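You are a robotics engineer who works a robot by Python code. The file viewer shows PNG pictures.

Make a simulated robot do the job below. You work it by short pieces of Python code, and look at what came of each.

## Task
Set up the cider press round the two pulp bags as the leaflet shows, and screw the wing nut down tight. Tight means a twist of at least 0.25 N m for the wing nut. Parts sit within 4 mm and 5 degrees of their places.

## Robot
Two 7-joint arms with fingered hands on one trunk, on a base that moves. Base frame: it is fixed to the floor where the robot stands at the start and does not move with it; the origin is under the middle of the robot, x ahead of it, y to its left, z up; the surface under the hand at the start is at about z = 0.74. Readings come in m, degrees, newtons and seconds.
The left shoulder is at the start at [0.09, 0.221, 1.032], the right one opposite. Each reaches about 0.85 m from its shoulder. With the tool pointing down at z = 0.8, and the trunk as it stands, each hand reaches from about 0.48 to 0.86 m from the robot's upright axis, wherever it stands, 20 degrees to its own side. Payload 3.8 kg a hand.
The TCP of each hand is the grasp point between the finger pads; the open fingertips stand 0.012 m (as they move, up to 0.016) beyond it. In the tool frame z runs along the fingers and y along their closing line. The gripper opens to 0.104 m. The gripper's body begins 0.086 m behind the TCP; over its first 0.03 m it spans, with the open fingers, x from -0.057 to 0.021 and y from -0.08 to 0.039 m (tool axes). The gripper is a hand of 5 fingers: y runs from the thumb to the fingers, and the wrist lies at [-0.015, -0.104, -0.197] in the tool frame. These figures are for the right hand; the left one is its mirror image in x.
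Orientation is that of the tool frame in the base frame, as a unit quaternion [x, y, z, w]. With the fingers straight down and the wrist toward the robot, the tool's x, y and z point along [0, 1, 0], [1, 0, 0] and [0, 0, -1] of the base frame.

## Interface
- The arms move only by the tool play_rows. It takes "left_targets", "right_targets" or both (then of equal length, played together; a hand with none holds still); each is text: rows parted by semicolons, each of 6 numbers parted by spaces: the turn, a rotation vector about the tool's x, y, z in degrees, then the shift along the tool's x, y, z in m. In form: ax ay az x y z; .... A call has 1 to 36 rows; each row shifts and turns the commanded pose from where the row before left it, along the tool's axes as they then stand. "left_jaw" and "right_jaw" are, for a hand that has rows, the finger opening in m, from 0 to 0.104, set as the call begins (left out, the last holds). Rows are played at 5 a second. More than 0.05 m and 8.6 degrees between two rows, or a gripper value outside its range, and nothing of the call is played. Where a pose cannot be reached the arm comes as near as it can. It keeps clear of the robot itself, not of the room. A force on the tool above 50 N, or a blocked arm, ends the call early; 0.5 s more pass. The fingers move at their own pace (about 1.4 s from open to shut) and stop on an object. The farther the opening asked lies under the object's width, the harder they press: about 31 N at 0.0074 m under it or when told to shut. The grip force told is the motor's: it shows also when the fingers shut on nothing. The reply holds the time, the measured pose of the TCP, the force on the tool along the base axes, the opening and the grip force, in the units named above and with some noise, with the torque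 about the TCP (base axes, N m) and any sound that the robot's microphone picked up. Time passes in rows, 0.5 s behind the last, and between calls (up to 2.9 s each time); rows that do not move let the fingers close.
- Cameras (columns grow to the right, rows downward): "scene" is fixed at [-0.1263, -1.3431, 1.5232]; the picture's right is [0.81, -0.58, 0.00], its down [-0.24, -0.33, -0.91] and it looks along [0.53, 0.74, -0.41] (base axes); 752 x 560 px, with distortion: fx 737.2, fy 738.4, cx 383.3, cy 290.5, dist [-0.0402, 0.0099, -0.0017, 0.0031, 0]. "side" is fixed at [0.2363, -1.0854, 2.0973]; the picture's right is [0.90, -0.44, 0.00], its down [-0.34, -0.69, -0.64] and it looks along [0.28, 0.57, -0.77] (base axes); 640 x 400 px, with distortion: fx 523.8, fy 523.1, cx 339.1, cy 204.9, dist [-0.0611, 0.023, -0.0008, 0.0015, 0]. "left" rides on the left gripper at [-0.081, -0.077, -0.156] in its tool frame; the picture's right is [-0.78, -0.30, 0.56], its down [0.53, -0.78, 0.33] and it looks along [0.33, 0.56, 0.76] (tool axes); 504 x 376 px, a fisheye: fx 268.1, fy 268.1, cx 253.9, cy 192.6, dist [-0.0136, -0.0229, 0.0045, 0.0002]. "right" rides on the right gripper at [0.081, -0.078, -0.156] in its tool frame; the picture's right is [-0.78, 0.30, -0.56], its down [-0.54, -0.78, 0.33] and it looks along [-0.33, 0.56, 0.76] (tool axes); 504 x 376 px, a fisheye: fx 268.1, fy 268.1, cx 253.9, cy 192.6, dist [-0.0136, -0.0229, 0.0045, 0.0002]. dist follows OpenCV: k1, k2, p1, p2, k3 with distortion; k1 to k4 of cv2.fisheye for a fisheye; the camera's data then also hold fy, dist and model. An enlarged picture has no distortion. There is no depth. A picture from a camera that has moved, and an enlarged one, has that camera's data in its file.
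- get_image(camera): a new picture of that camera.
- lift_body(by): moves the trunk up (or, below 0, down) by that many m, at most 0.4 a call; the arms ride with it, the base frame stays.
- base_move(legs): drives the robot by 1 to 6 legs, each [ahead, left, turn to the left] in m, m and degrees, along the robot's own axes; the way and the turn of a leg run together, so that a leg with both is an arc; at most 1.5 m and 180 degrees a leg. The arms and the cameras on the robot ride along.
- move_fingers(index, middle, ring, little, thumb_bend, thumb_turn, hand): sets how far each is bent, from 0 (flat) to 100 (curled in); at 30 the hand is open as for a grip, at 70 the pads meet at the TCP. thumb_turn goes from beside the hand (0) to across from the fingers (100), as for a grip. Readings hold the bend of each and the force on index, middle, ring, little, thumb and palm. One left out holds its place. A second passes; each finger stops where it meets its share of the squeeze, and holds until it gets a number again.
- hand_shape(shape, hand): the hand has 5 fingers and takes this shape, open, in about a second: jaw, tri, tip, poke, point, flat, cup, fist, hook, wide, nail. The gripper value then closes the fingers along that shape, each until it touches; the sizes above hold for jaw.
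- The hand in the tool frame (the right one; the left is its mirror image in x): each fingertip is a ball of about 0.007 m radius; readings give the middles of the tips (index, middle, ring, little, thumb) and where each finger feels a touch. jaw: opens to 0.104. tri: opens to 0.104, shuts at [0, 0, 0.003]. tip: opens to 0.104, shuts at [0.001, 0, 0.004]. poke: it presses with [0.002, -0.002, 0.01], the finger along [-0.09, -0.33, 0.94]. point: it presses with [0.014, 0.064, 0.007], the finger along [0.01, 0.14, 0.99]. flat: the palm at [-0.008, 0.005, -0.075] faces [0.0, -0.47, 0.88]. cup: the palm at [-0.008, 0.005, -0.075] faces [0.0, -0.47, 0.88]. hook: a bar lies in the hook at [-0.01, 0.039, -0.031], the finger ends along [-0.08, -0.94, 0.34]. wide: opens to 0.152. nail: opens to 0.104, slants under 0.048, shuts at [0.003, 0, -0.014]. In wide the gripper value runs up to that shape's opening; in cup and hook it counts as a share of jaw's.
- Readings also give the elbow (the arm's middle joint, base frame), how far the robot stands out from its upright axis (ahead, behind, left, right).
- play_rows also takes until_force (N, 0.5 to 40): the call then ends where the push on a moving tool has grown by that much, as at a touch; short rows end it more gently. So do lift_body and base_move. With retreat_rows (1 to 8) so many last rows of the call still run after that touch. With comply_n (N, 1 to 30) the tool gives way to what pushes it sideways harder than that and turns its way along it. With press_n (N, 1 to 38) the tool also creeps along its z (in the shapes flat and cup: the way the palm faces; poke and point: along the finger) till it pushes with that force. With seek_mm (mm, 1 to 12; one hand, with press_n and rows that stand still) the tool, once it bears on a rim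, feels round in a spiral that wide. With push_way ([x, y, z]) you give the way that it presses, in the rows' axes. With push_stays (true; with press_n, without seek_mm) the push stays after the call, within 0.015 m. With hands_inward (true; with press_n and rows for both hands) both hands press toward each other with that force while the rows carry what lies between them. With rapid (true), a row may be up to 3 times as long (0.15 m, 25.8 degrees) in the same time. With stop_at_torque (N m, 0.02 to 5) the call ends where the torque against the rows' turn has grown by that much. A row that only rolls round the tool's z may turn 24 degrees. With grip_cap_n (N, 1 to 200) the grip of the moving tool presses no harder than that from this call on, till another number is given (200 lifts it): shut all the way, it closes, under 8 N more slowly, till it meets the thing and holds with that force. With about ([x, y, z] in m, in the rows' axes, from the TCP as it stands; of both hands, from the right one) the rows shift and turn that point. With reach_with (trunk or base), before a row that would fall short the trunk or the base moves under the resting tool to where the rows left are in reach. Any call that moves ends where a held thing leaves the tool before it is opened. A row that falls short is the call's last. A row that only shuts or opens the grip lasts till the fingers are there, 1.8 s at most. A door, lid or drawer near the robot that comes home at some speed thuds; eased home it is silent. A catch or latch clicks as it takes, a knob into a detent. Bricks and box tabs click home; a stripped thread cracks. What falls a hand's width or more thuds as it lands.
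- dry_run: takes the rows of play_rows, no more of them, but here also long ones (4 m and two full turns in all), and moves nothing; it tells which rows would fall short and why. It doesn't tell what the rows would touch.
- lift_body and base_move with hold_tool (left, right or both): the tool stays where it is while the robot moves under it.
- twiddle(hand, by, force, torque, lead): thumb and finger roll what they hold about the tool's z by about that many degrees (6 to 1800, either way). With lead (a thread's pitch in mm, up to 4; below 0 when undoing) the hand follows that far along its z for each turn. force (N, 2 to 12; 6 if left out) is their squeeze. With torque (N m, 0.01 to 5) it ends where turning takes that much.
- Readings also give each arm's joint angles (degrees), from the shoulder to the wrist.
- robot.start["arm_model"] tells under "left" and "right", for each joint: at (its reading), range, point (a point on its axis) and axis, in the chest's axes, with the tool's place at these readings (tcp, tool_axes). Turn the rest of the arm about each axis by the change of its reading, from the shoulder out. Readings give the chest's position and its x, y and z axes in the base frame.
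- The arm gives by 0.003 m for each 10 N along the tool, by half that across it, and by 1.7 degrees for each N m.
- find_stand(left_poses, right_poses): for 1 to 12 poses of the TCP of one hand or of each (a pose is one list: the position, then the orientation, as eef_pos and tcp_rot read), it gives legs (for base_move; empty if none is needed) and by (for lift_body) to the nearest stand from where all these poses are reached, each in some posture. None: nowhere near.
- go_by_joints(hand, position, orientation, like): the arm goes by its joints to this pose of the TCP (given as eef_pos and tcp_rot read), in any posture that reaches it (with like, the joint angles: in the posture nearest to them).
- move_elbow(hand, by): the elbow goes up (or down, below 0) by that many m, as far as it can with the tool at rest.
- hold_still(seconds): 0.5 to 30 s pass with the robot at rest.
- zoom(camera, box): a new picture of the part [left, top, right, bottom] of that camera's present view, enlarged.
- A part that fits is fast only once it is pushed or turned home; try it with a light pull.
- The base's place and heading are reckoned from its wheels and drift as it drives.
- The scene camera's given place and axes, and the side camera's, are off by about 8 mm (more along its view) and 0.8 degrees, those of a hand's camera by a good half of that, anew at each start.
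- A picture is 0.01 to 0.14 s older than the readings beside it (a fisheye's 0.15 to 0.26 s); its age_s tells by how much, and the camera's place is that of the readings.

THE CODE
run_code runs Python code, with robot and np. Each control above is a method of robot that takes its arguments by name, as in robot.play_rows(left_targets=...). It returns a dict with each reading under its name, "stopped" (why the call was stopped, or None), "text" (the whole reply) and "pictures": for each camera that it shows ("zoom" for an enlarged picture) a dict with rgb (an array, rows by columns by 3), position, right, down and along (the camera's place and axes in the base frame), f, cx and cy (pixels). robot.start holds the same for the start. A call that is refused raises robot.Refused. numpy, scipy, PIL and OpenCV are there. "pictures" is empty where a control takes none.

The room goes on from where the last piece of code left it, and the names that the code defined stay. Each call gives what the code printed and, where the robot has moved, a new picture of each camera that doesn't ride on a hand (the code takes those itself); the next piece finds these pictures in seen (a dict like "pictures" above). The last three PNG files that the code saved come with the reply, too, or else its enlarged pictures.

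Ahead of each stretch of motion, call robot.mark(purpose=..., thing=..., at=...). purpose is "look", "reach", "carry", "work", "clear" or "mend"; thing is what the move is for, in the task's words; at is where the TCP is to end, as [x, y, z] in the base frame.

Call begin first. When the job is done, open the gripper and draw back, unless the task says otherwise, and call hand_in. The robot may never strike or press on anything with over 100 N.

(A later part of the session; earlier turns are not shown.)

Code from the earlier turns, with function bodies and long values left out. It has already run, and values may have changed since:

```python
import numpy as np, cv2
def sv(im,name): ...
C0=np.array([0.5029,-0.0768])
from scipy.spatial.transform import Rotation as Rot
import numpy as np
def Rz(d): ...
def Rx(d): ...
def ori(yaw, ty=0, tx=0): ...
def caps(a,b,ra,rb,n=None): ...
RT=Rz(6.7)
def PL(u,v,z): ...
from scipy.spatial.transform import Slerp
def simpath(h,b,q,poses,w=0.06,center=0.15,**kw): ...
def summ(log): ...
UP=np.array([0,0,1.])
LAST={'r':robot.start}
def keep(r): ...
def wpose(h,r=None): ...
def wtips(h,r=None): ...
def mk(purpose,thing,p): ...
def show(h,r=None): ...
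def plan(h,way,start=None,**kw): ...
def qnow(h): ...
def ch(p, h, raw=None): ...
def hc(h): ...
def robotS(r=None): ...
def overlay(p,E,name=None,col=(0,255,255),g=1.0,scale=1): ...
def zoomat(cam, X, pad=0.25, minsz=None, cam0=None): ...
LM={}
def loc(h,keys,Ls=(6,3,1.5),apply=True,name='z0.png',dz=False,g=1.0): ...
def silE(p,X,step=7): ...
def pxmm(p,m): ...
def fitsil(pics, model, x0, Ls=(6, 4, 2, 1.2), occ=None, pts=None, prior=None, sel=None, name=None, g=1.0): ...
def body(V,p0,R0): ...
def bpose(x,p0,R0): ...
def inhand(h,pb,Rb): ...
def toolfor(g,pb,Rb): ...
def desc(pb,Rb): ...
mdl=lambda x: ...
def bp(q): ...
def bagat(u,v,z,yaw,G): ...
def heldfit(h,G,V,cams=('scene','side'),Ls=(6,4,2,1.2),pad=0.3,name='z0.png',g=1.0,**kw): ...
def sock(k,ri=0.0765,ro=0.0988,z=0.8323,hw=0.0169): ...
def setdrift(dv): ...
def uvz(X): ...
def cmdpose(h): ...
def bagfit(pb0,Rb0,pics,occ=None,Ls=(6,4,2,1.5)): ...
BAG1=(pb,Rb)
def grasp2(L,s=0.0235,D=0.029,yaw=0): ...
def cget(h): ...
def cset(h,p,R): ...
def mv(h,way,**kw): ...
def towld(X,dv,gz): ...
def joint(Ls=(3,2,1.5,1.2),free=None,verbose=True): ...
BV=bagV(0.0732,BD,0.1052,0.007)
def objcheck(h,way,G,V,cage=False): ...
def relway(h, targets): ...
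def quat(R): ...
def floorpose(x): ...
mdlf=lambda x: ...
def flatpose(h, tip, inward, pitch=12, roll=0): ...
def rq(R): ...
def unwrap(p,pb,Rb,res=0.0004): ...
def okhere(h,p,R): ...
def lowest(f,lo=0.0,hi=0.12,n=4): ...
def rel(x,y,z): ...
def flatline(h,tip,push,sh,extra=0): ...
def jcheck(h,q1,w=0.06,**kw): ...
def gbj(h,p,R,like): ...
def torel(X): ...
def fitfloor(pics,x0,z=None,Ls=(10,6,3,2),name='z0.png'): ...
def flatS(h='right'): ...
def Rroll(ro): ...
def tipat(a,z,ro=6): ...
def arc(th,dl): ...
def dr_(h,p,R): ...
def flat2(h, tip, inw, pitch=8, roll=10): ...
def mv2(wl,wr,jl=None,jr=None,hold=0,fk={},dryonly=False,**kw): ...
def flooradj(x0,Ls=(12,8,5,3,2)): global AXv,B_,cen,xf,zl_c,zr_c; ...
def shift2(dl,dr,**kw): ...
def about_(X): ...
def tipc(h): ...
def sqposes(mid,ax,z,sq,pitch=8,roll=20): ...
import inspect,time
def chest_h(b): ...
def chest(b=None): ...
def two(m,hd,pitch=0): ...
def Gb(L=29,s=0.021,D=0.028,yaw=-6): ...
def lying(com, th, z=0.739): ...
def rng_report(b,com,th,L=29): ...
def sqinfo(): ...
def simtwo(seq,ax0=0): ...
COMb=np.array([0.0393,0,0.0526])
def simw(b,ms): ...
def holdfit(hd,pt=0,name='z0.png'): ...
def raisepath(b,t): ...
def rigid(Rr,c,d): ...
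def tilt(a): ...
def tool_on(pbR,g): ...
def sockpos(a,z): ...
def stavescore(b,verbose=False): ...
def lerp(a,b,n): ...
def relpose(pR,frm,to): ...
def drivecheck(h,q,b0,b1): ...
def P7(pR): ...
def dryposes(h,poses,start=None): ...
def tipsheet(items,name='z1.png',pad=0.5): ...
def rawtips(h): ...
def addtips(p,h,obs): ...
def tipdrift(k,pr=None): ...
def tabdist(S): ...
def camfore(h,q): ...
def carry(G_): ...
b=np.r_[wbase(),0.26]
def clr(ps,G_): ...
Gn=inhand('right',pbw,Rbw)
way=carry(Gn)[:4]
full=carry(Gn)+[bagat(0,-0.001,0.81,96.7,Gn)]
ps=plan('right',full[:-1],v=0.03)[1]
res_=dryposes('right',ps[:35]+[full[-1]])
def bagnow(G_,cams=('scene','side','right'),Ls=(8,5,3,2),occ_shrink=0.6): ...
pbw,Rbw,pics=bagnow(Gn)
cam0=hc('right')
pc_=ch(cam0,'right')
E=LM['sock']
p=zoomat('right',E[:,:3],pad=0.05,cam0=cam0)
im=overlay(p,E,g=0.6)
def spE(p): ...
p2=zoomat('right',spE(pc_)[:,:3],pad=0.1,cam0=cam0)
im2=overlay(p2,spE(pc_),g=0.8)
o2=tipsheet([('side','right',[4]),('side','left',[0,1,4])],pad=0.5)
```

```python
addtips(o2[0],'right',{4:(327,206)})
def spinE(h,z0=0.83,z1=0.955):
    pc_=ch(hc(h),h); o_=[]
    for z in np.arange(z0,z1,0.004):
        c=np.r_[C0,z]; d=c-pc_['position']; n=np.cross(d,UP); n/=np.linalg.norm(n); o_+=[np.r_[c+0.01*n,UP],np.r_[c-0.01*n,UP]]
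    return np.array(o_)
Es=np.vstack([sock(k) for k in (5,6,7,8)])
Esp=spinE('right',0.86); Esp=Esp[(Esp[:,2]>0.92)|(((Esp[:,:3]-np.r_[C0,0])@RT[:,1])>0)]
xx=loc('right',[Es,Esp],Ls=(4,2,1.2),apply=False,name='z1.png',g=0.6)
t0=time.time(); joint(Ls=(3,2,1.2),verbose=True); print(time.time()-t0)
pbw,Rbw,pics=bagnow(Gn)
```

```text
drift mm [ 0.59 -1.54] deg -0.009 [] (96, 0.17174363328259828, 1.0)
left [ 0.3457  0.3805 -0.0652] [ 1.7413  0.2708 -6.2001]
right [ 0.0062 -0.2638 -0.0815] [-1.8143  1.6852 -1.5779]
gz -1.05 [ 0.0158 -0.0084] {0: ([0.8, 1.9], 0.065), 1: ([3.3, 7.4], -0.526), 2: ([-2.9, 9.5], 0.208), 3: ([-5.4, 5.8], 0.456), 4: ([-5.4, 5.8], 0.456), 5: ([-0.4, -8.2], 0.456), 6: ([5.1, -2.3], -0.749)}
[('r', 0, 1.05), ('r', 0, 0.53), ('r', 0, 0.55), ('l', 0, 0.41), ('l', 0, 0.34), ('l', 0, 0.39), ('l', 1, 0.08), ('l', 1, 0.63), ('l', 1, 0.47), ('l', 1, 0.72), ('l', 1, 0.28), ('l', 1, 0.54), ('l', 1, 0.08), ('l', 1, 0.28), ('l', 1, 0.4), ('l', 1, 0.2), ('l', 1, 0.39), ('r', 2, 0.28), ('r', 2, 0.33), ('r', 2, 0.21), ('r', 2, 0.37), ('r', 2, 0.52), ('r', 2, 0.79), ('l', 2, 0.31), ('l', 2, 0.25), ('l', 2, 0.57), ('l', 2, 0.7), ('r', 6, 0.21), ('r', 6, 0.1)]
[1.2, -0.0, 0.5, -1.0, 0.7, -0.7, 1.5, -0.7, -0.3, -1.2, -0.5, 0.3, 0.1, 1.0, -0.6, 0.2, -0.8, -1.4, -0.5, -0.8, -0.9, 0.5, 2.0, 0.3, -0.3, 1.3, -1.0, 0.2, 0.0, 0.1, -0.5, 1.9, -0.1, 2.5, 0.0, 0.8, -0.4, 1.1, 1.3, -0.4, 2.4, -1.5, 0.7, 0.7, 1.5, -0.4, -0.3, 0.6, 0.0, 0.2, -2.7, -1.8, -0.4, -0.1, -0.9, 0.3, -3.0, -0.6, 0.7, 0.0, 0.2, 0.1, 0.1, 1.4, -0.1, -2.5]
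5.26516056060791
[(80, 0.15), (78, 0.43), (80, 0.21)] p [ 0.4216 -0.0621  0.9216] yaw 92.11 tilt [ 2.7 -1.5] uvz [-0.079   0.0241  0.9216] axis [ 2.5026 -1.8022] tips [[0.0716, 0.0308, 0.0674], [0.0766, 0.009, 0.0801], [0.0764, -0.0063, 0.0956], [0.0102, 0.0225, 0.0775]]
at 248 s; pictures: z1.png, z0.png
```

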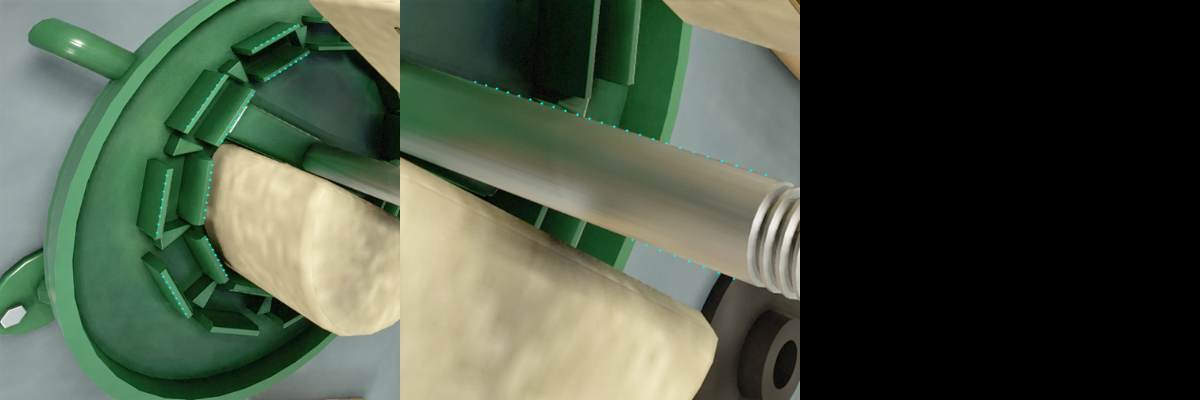

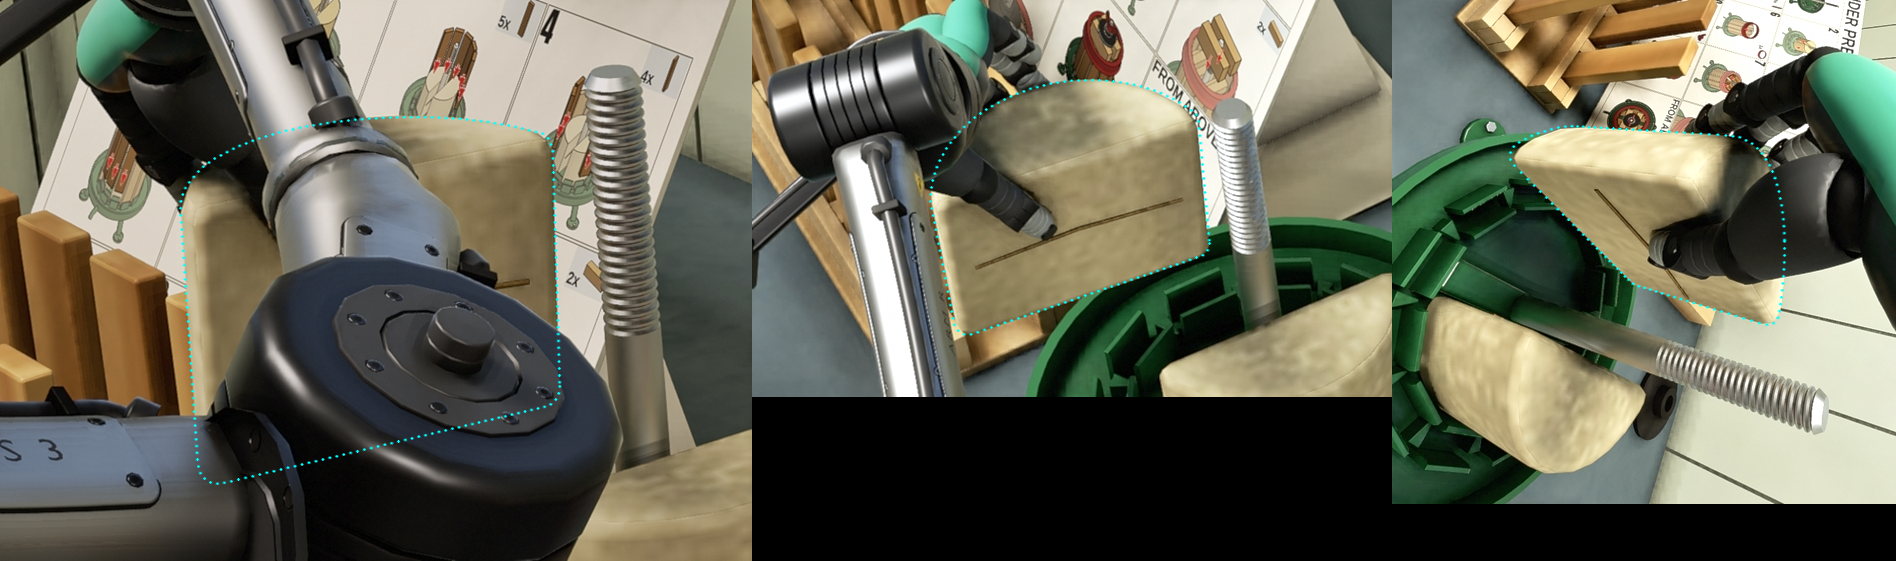

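```python
Gn=inhand('right',pbw,Rbw)
way=relway('right',[bagat(-0.03,0.017,0.905,96.7,Gn),bagat(-0.004,0.008,0.875,96.7,Gn),bagat(-0.0005,0.001,0.836,96.7,Gn)+(0.012,)])
ps=plan('right',way,v=0.022)[1]; print(clr(ps,Gn)); res_=dryposes('right',ps+[bagat(0,-0.001,0.81,96.7,Gn)]); print(res_)
if 'every row' in res_[1][0]:
    mk('carry','pulp bag',bagat(0,-0.001,0.81,96.7,Gn)[0]); r=mv('right',way,fk=dict(v=0.022))
    pbw,Rbw,pics=bagnow(Gn)
```

```text
{'bag-bag1': 0.032, 'bag-spindle': 0.006, 'bag-base': 0.004, 'hand-bag1': 0.011, 'hand-spindle': 0.001, 'hand-rack': 0.116}
(10, ['every row is in reach'])
right t=250.6 stop: None p [ 0.4755 -0.0422  0.9197] yaw 101.2 z [ 0.526  0.058 -0.849] F [0.6, 0.0, -6.4] M [-0.03, 0.15, -0.01] w 0.0477 g 20.2 [7.8, 6.3, 6.3, 0.0, 20.3, 0.1] q [81.4, -6.1, -87.0, 70.0, 71.3, -44.6, -43.4] 
   >> right_touch: [[0.0097, 0.0315, 0.0085], [-0.015, 0.0357, 0.0097], [-0.035, 0.0332, 0.0041], -, [0.003, -0.0208, 0.0062]]
   >> right joints allow a turn about the tool's z of: [100.0, -40.0]
   >> stops so far: 2
[(79, 0.41), (88, 0.76), (85, 0.5)] p [ 0.5027 -0.0734  0.836 ] yaw 95.91 tilt [-1.3  -1.59] uvz [0.0002 0.0034 0.836 ] axis [-1.4756 -1.4299] tips [[0.0707, 0.0298, 0.0673], [0.0764, 0.0078, 0.0794], [0.0767, -0.0078, 0.0945], [0.0097, 0.0204, 0.0785]]
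at 251 s; pictures: scene, side, z0.png
```

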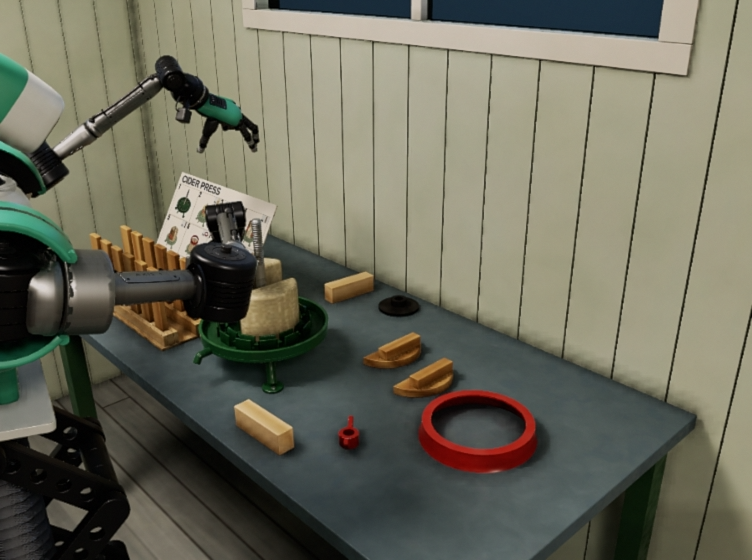

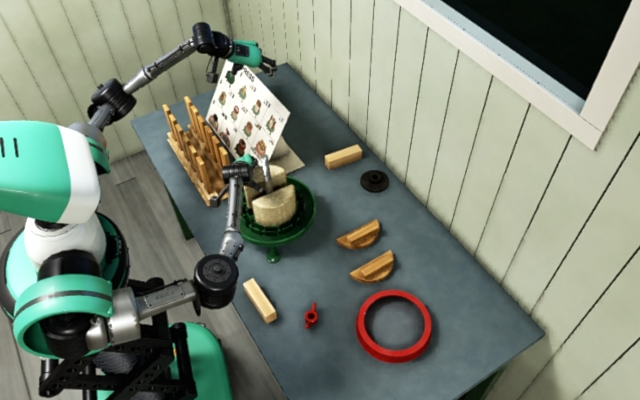

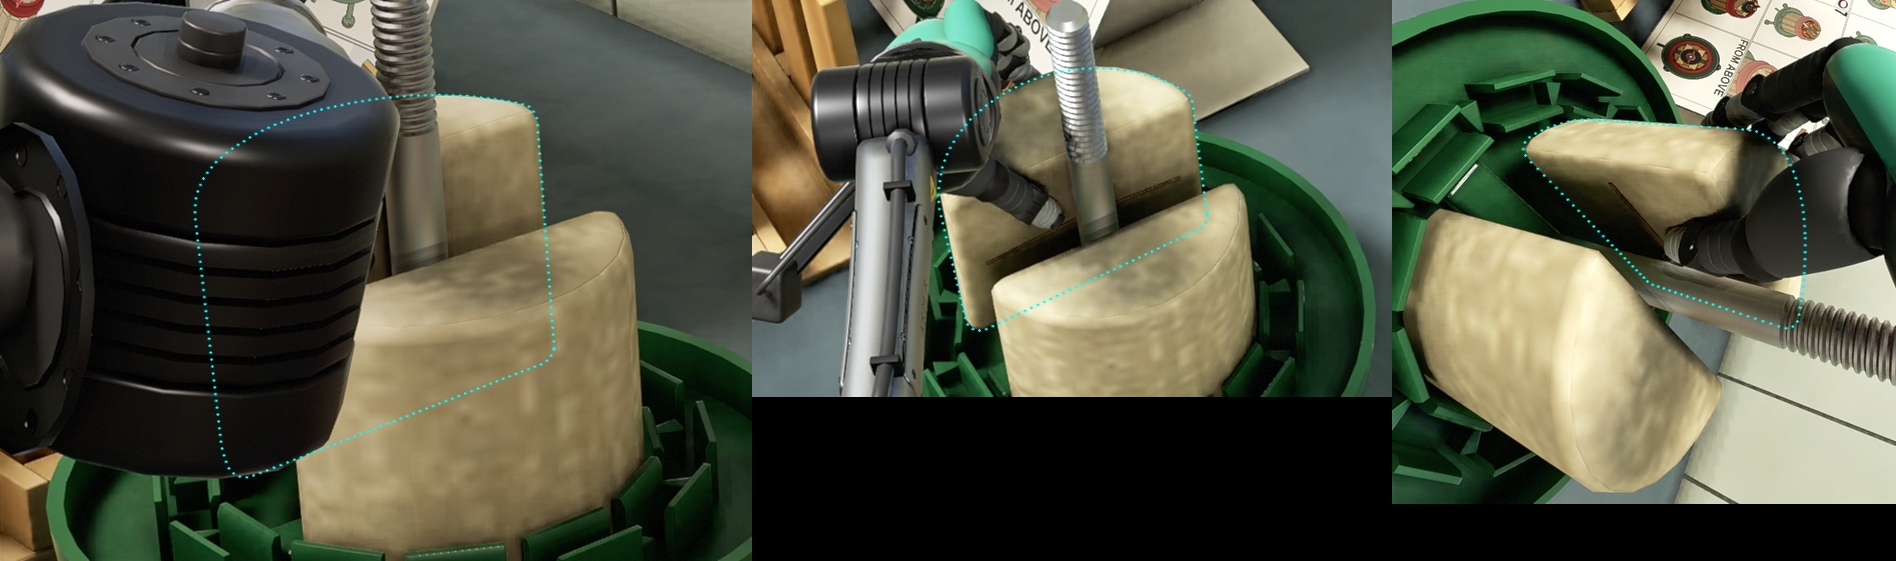

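```python
OCC_P=np.vstack([caps(np.r_[C0,0.82],np.r_[C0,1.045],0.011,0.011),np.array([np.r_[BAG1[0]+BAG1[1]@[x_,y_,z_],r__] for z_ in np.arange(0.02,0.09,0.012) for x_,y_,r__ in [(0.044,0,0.029),(0.04,0.022,0.025),(0.04,-0.022,0.025),(0.032,0.043,0.018),(0.032,-0.043,0.018),(0.025,0.058,0.011),(0.025,-0.058,0.011)]]),np.array([np.r_[BAG1[0]+BAG1[1]@[x_,y_,0.097],0.009] for x_ in np.arange(0.022,0.07,0.008) for y_ in np.arange(-0.064,0.065,0.008) if np.hypot(x_,y_)<0.067])])
def bagnow(G_,cams=('scene','side','right'),Ls=(5,3,2),occ_shrink=0.9,held=True,P0_=None):
    p_,R_=wpose('right'); pb0,Rb0=P0_ or (p_+R_@G_[0],R_@G_[1]); X=(BV@Rb0.T+pb0)[::11]; pics=[zoomat(c,X,pad=0.5) for c in cams]; T=wtips('right')
    oc=robotS(); oc[:,3]*=np.where(oc[:,3]>0.03,occ_shrink,1); oc=np.vstack([oc,OCC_P])
    def pr(x):
        pb_,Rb_=bpose(x,pb0,Rb0); t=(T-pb_)@Rb_
        return np.r_[(t[4,0]-0.0098)*3e3,(np.hypot(t[:3,0],t[:3,1])-0.0772)*1.5e3] if held else np.r_[Rb_[:2,2]*300,(pb_[2]-0.8098)*1e3]
    x,stat=fitsil(pics,body(BV,pb0,Rb0),np.zeros(6),Ls=Ls,occ=oc,prior=pr,name='z0.png',g=0.8,sel=lambda p,X: X[:,2]>0.836); pb_,Rb_=bpose(x,pb0,Rb0)
    print(stat,desc(pb_,Rb_),'uvz',uvz(pb_),'axis',np.degrees(RT.T@Rb_[:,2])[:2],'tips',np.round((T-pb_)@Rb_,4)[[0,1,2,4]].tolist()); return pb_,Rb_,pics
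pbw,Rbw,pics=bagnow(Gn); Gn=inhand('right',pbw,Rbw)
way=relway('right',[bagat(-0.0003,-0.0005,0.831,96.7,Gn),bagat(-0.0003,-0.001,0.8085,96.7,Gn)])
print(way[0][0]-cget('right')[0])
r=mv('right',way,fk=dict(v=0.005),until_force=8.0,hold=0)
pbw,Rbw,pics=bagnow(Gn)
```

```text
[(27, 0.12), (28, 0.25), (51, 0.22)] p [ 0.5008 -0.0746  0.8375] yaw 95.55 tilt [-0.22 -0.99] uvz [-0.0019  0.0025  0.8375] axis [-0.3337 -0.9595] tips [[0.0709, 0.0295, 0.0658], [0.0766, 0.0078, 0.0784], [0.0768, -0.0075, 0.0939], [0.0099, 0.02, 0.0767]]
[ 0.0015 -0.0018 -0.007 ]
right t=252.5 stop: None p [ 0.4777 -0.0457  0.8917] yaw 102.3 z [ 0.524  0.058 -0.85 ] F [0.2, -1.4, -1.0] M [0.06, 0.1, -0.04] w 0.0477 g 20.5 [7.4, 6.2, 6.5, 0.0, 21.0, 0.0] q [78.7, -6.6, -88.1, 67.4, 71.5, -43.0, -47.0] 
   >> right_touch: [[0.0088, 0.0313, 0.0093], [-0.0147, 0.0347, 0.01], [-0.0362, 0.033, 0.0042], -, [0.0041, -0.0214, 0.0057]]
   >> right joints allow a turn about the tool's z of: [90.0, -30.0]
   >> stops so far: 2
[(18, 0.05), (20, 0.31), (21, 0.06)] p [ 0.5007 -0.0806  0.8123] yaw 96.49 tilt [0.94 0.96] uvz [-0.0026 -0.0035  0.8123] axis [1.0417 0.8491] tips [[0.0712, 0.028, 0.0642], [0.0766, 0.0066, 0.0774], [0.0766, -0.0084, 0.0932], [0.0099, 0.0185, 0.0741]]
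at 253 s; pictures: scene, side, z0.png
```

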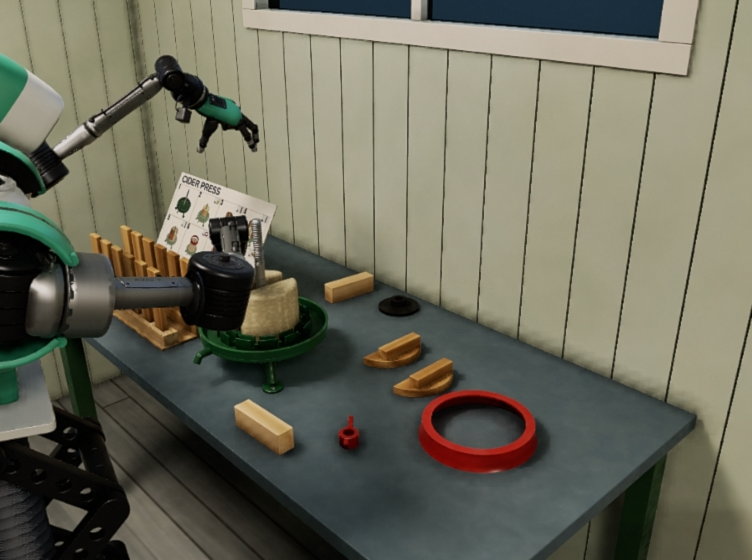

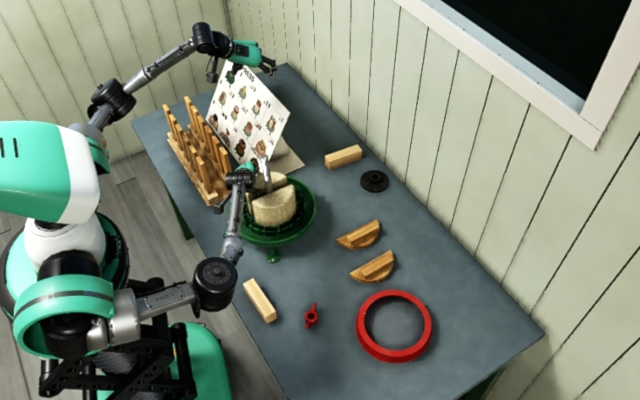

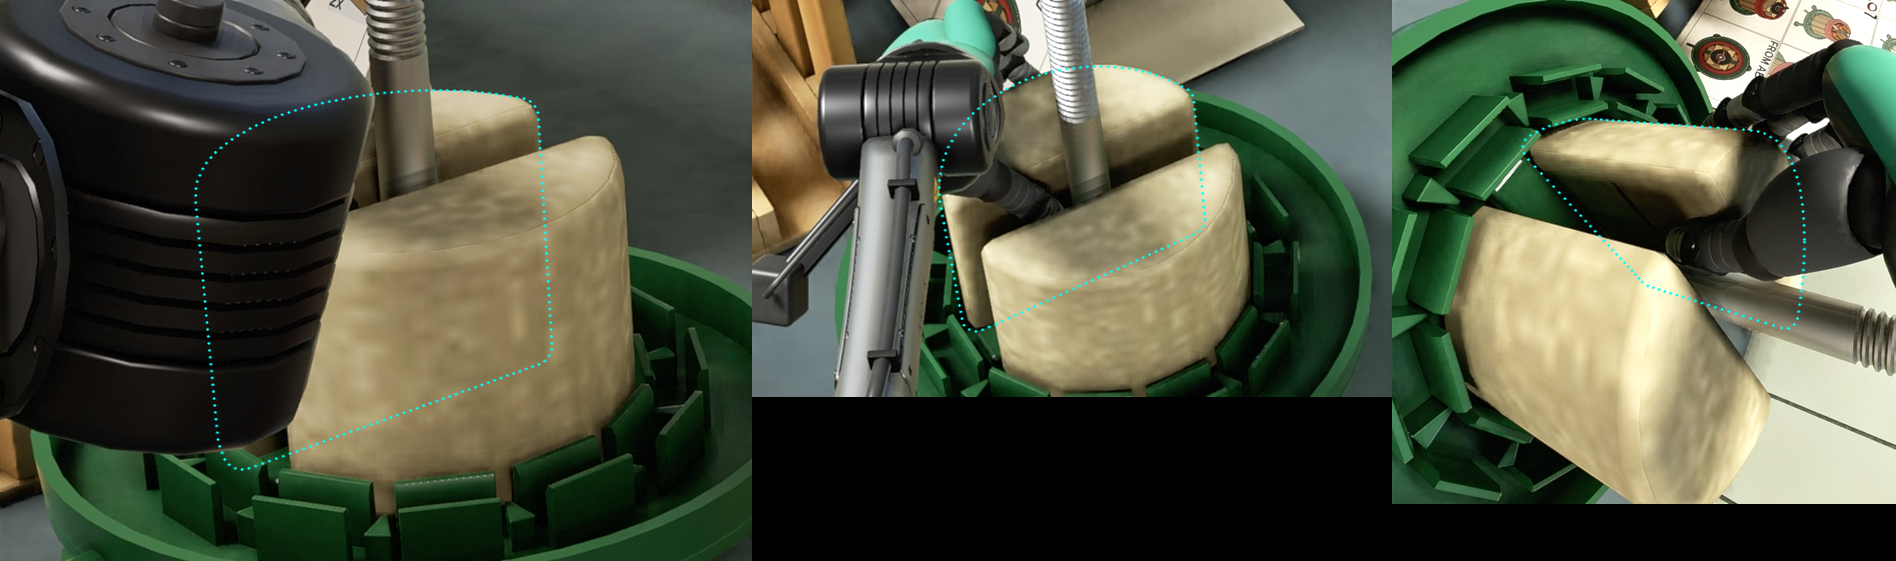

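```python
print([uvz(t_) for t_ in wtips('right')],LAST['r']['right_bend'])
mk('clear','pulp bag',wpose('right')[0])
r=keep(robot.move_fingers(index=36,middle=33,ring=33,little=33,thumb_bend=48,hand='right')); show('right',r); print(r['right_bend'],r['right_fingertips'],[uvz(t_) for t_ in wtips('right')])
pbw,Rbw,pics=bagnow(Gn,held=False,P0_=(PL(-0.001,-0.001,0.81),Rz(96.7)))
```

```text
[array([-0.0292,  0.0687,  0.8759]), array([-0.0076,  0.0743,  0.8886]), array([0.0077, 0.0745, 0.9041]), array([0.0075, 0.0833, 0.9243]), array([-0.0198,  0.0076,  0.8865])] [44.0, 42.0, 45.0, 43.0, 66.0, 99.0]
right t=253.8 stop: None p [ 0.4741 -0.044   0.8927] yaw 102.4 z [ 0.523  0.051 -0.851] F [-1.6, 4.4, 0.9] M [-0.11, -0.03, 0.02] w 0.0857 g 2.2 [0.0, 0.0, 0.1, 0.1, 4.6, 0.0] q [78.8, -7.0, -88.1, 67.0, 71.6, -43.4, -47.1] 
   >> left_mean force: [0.01, 0.14, -0.08]
   >> right_mean force: [-0.84, 1.7, 0.13]
   >> right_touch: [-, -, -, -, [0.0004, -0.0631, -0.0003]]
   >> stops so far: 2
[38.0, 33.0, 33.0, 34.0, 38.0, 100.0] [[0.0099, 0.0445, 0.0074], [-0.0139, 0.0542, 0.0083], [-0.0336, 0.0547, 0.0028], [-0.0443, 0.0537, -0.0164], [-0.0045, -0.0554, 0.0]] [array([-0.0337,  0.0788,  0.878 ]), array([-0.0141,  0.0914,  0.8889]), array([-0.0004,  0.0943,  0.9038]), array([-0.0013,  0.0948,  0.9258]), array([-0.0155, -0.0185,  0.899 ])]
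[(18, 0.22), (21, 0.25), (24, 0.14)] p [ 0.5051 -0.0775  0.8101] yaw 98.96 tilt [-0.01 -0.04] uvz [ 0.0021 -0.0009  0.8101] axis [-0.012  -0.0353] tips [[0.0811, 0.0326, 0.0678], [0.0929, 0.0125, 0.0787], [0.0953, -0.0014, 0.0936], [-0.0168, 0.0182, 0.089]]
at 254 s; pictures: scene, side, z0.png
```

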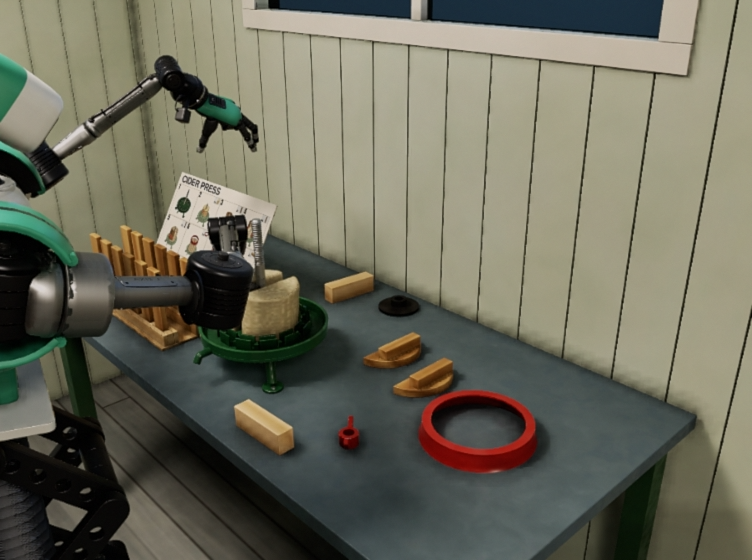

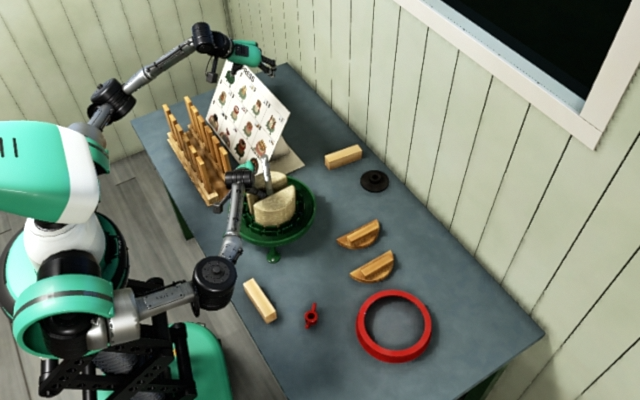

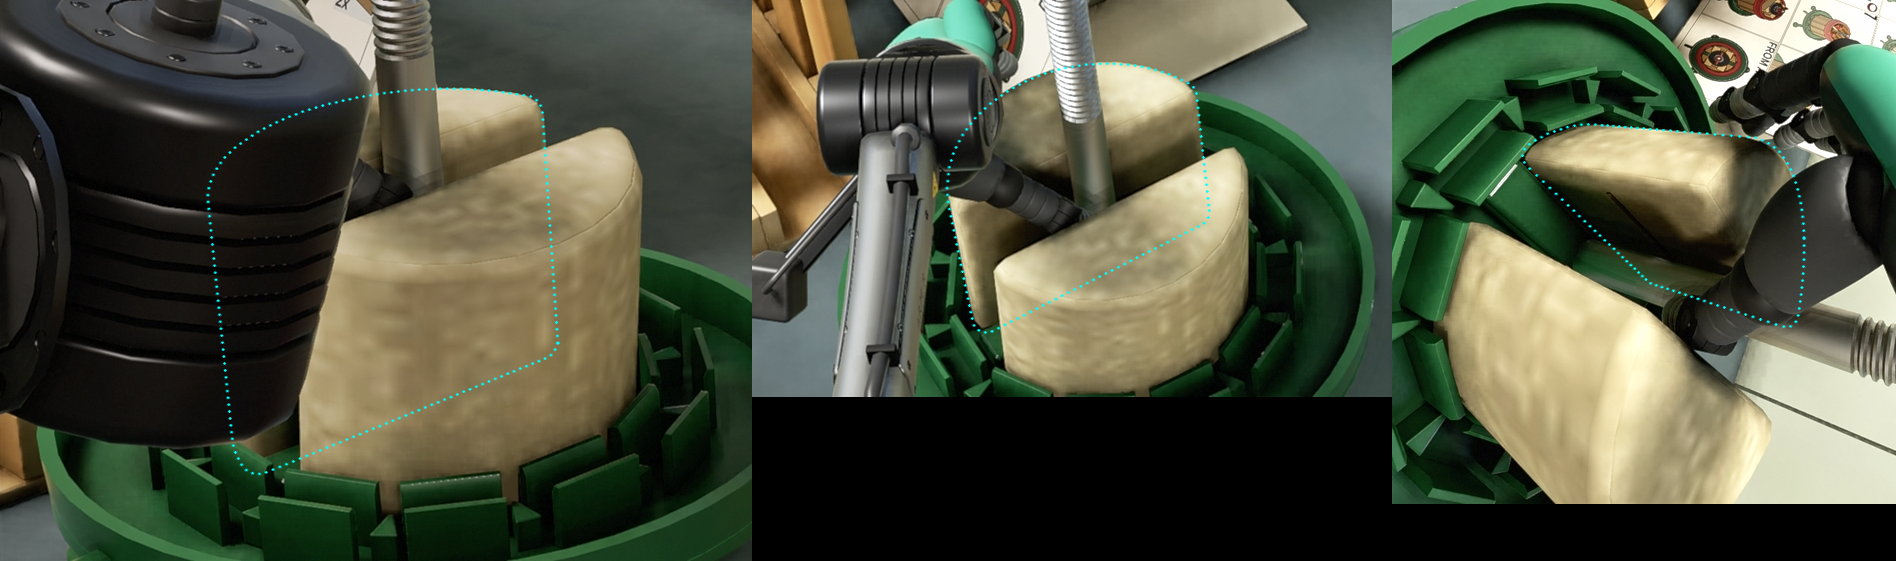

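```python
p_,R_=cget('right')
way=[(p_+RT@[-0.003,0.008,0.0],R_),(p_+RT@[-0.008,0.016,0.003],R_)]
r=mv('right',way,fk=dict(v=0.004),hold=1); print(r['right_bend'],r['right_fingertips'],[uvz(t_) for t_ in wtips('right')])
X=(BV@BAG1[1].T+BAG1[0])[::11]; pics=[zoomat(c,X,pad=0.5) for c in ('scene','side','right')]
x,stat=fitsil(pics,body(BV,*BAG1),np.zeros(6),Ls=(5,3,2),occ=robotS(),name='z0.png',g=0.8,sel=lambda p,X: X[:,2]>0.838); pb_,Rb_=bpose(x,*BAG1); print(stat,desc(pb_,Rb_),uvz(pb_))
```

```text
right t=255.6 stop: None p [ 0.4671 -0.0283  0.8932] yaw 102.3 z [ 0.521  0.052 -0.852] F [0.1, 2.0, 0.1] M [0.03, 0.02, 0.04] w 0.0969 g 0.8 [0.0, 0.0, 0.0, 0.1, 1.9, 0.1] q [78.7, -9.1, -88.3, 66.4, 70.3, -43.7, -45.0] 
   >> right_touch: [-, -, -, -, [-0.0069, -0.0746, -0.0035]]
   >> right joints allow a turn about the tool's z of: [90.0, -30.0]
   >> stops so far: 2
[38.0, 33.0, 33.0, 34.0, 1.0, 98.0] [[0.0079, 0.0441, 0.007], [-0.0139, 0.0542, 0.0083], [-0.0331, 0.054, 0.0016], [-0.0443, 0.0537, -0.0164], [-0.0099, -0.0666, -0.0027]] [array([-0.0373,  0.0951,  0.88  ]), array([-0.0191,  0.1078,  0.8895]), array([-0.0063,  0.1099,  0.9052]), array([-0.0063,  0.1111,  0.9264]), array([-0.0164, -0.0126,  0.9053])]
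[(58, 0.19), (68, 0.34), (83, 0.17)] p [ 0.5001 -0.0772  0.8119] yaw -79.86 tilt [-0.01 -1.84] [-0.0029 -0.      0.8119]
at 256 s; pictures: scene, side, z0.png
```

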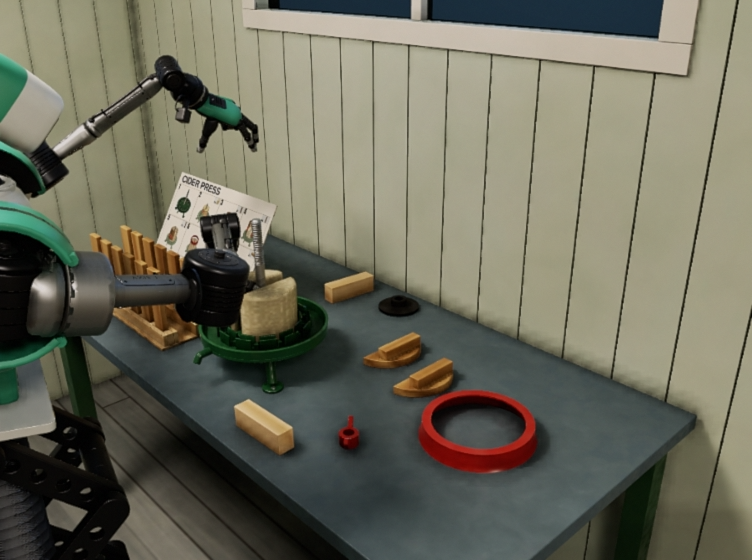

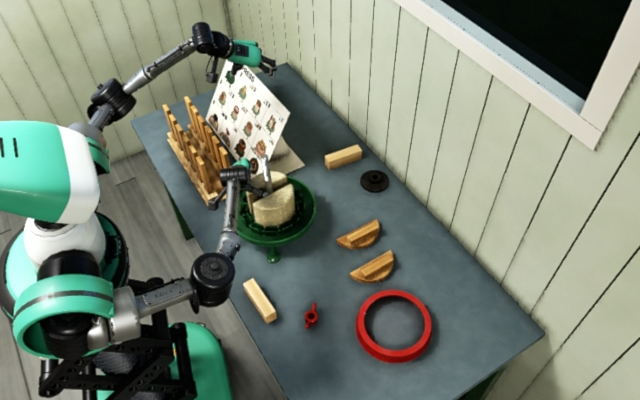

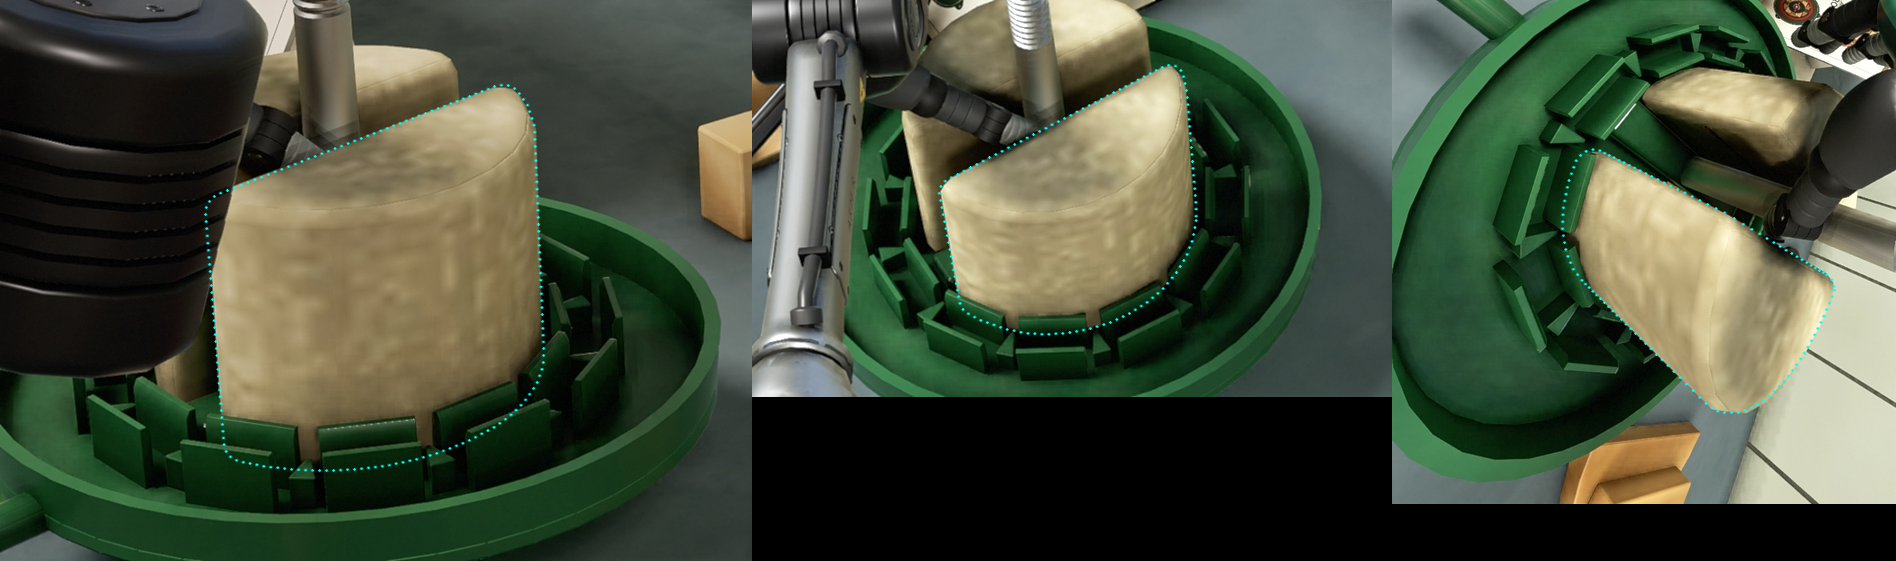

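```python
p_,R_=cget('right')
way=[(p_+RT@[-0.007,0.009,0.003],R_),(p_+RT@[-0.014,0.012,0.012],R_)]
r=mv('right',way,fk=dict(v=0.004)); print(r['right_bend'],r['right_fingertips'],[uvz(t_) for t_ in wtips('right')])
if max(r['right_finger forces'])<0.5:
    p_,R_=cget('right'); mk('clear','pulp bag',p_+RT@[-0.05,0,0.08]); r=mv('right',[(p_+RT@[-0.05,0,0.08],R_)],fk=dict(v=0.03))
def bagsnow(cams=('scene','side','right')):
    out=[];ims=[]
    for B_0,oth in ((BAG1,None),((PL(0.001,-0.001,0.81),Rz(98)),OCC_P)):
        X=(BV@B_0[1].T+B_0[0])[::11]; pics=[zoomat(c,X,pad=0.4) for c in cams]; oc=robotS() if oth is None else np.vstack([robotS(),oth])
        x,stat=fitsil(pics,body(BV,*B_0),np.zeros(6),Ls=(5,3,2),occ=oc,name='z%d.png'%len(out),g=0.8,sel=lambda p,X: X[:,2]>0.838,prior=lambda x: (bpose(x,*B_0)[1][:2,2]*100)); pb_,Rb_=bpose(x,*B_0); print(stat,desc(pb_,Rb_),uvz(pb_),'com',uvz(pb_+Rb_@COMb)); out.append((pb_,Rb_))
    return out
BB=bagsnow()
```

```text
right t=258.2 stop: None p [ 0.4514 -0.0179  0.9063] yaw 102.3 z [ 0.521  0.052 -0.852] F [-0.2, 0.2, 0.3] M [0.0, 0.0, 0.02] w 0.1183 g 0.1 [0.0, 0.0, 0.0, 0.0, 0.0, 0.1] q [79.7, -9.4, -88.2, 69.5, 68.0, -45.1, -40.5] 
   >> right joints allow a turn about the tool's z of: [90.0, -30.0]
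   >> stops so far: 2
[32.0, 33.0, 33.0, 33.0, 0.0, 100.0] [[0.006, 0.055, 0.0036], [-0.0116, 0.0546, 0.0045], [-0.0278, 0.0545, 0.0008], [-0.0431, 0.0535, -0.0183], [-0.0116, -0.077, -0.0076]] [array([-0.0528,  0.1184,  0.8962]), array([-0.0374,  0.1201,  0.9046]), array([-0.0256,  0.1219,  0.9162]), array([-0.0226,  0.123 ,  0.9405]), array([-0.0309, -0.0105,  0.9242])]
right t=259.5 stop: None p [ 0.4019 -0.0262  0.9856] yaw 102.3 z [ 0.521  0.052 -0.852] F [0.7, 0.6, -0.8] M [-0.02, -0.01, 0.0] w 0.1184 g 0.1 [0.1, 0.0, 0.1, 0.1, 0.0, 0.1] q [88.6, -4.5, -86.0, 86.2, 67.6, -52.6, -26.9] 
   >> right joints allow a turn about the tool's z of: [100.0, -50.0]
   >> stops so far: 2
[(60, 0.29), (75, 0.18), (64, 0.72)] p [ 0.4981 -0.0792  0.8109] yaw -79.02 tilt [0.33 0.42] [-0.005  -0.0018  0.8109] com [-0.0018 -0.0407  0.8637]
[(14, 0.51), (62, 0.13), (26, 0.25)] p [ 0.5063 -0.0747  0.8083] yaw 99.06 tilt [-0.06 -0.13] [0.0036 0.0016 0.8083] com [0.0019 0.0408 0.861 ]
at 260 s; pictures: scene, side, z0.png, z1.png
```

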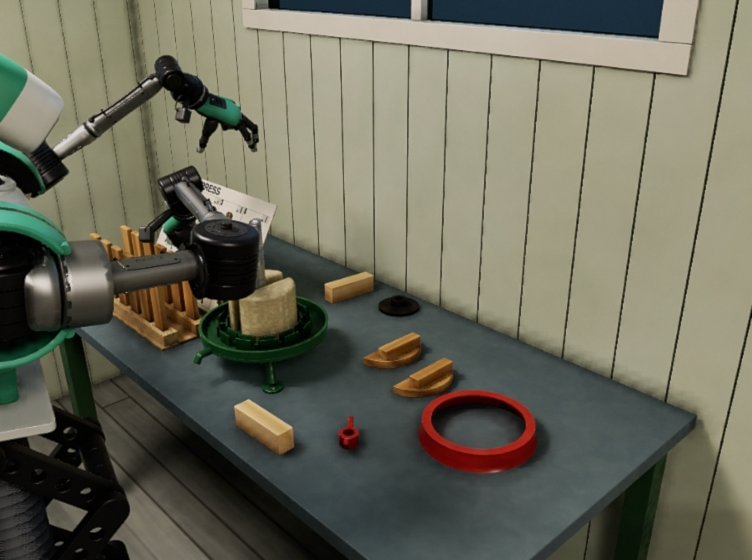

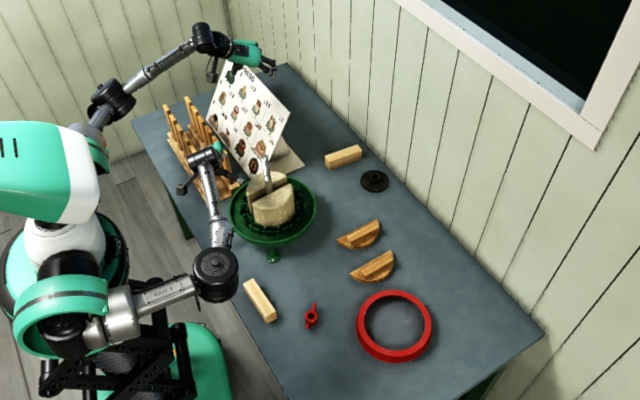

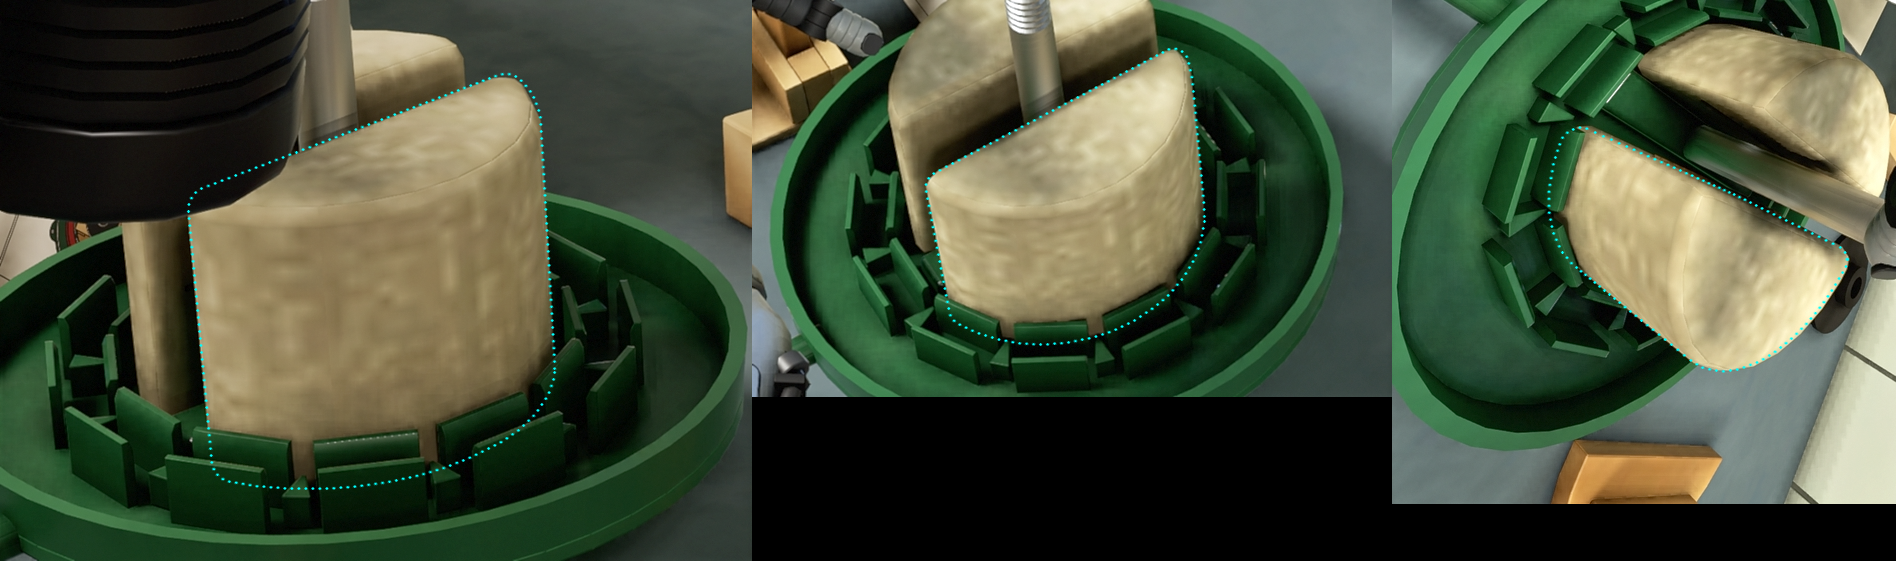

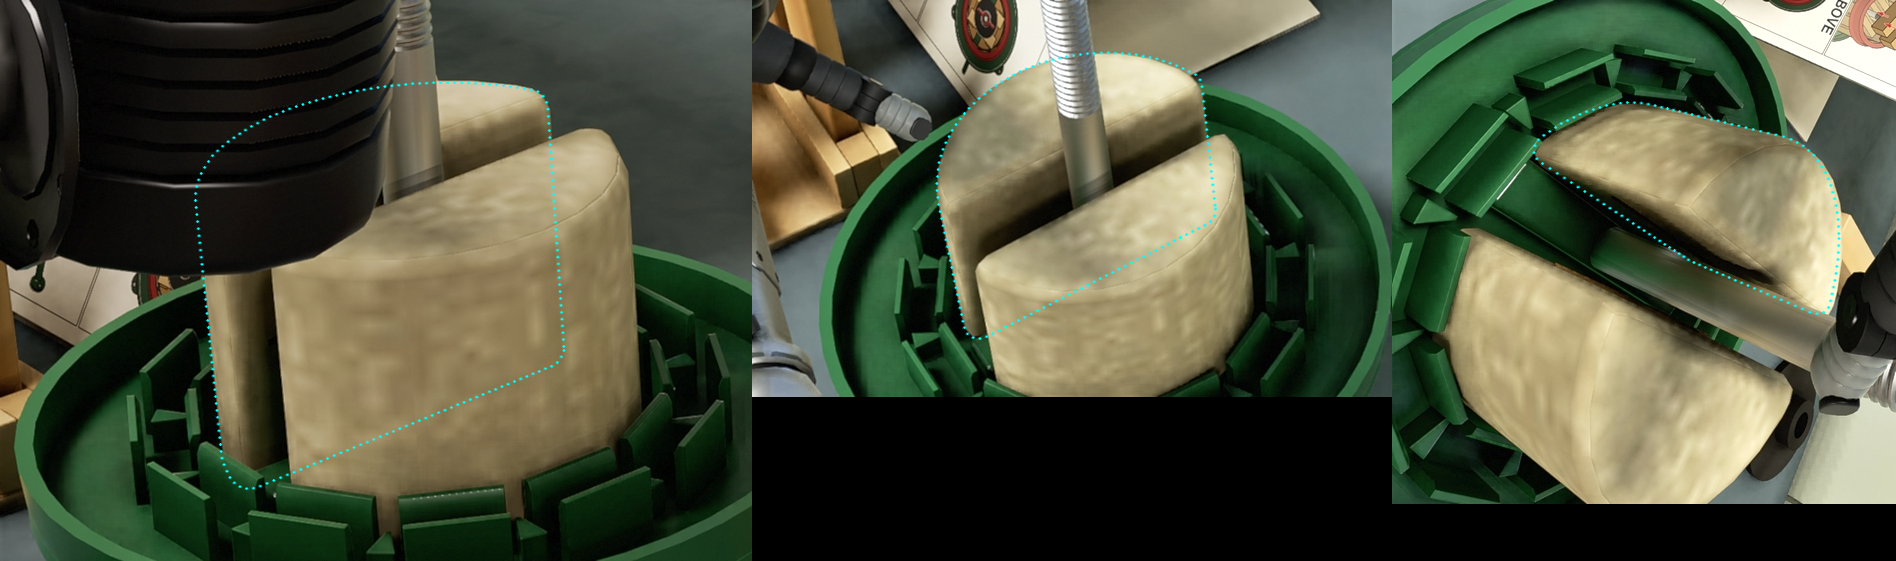

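```python
r=keep(robot.hand_shape(shape='point',hand='right')); print(r['right_fingertips']); TP=np.array(r['right_fingertips'][0])
def pointpose(tip,yaw,lean=20):
    R=ori(yaw)@Rx(-lean); return np.array(tip)-R@TP,R
P=pointpose(PL(-0.115,-0.05,0.875),6.7+22); print(P[1][:,2],P[0])
way=[(cget('right')[0]+RT@[-0.05,-0.03,0.0],Slerp([0,1],Rot.from_matrix([cget('right')[1],P[1]]))(0.5).as_matrix()),P]
ps=plan('right',way)[1]; print(summ(simpath('right',b,qnow('right'),ps,center=0.05)),[np.round(uvz(p_+R_@TP),3).tolist() for p_,R_ in ps[::2]]); res_=dryposes('right',ps); print(res_)
```

```text
[[0.0132, 0.0622, 0.0009], [-0.0099, -0.0066, -0.0547], [-0.0253, -0.0101, -0.0576], [-0.0375, -0.0104, -0.0629], [0.0195, 0.0354, -0.028]]
[ 0.3     0.1642 -0.9397] [ 0.3493 -0.1797  0.8546]
err 0.000 marg 23 clear spindle 0.161 @0/12 end [ 51.  26. -86. 121.  -2. -65.  64.] [[-0.112, 0.121, 0.975], [-0.118, 0.113, 0.983], [-0.122, 0.1, 0.99], [-0.122, 0.067, 0.971], [-0.118, 0.014, 0.927], [-0.115, -0.04, 0.883]]
(12, ['every row is in reach'])
at 261 s; pictures: scene, side
```

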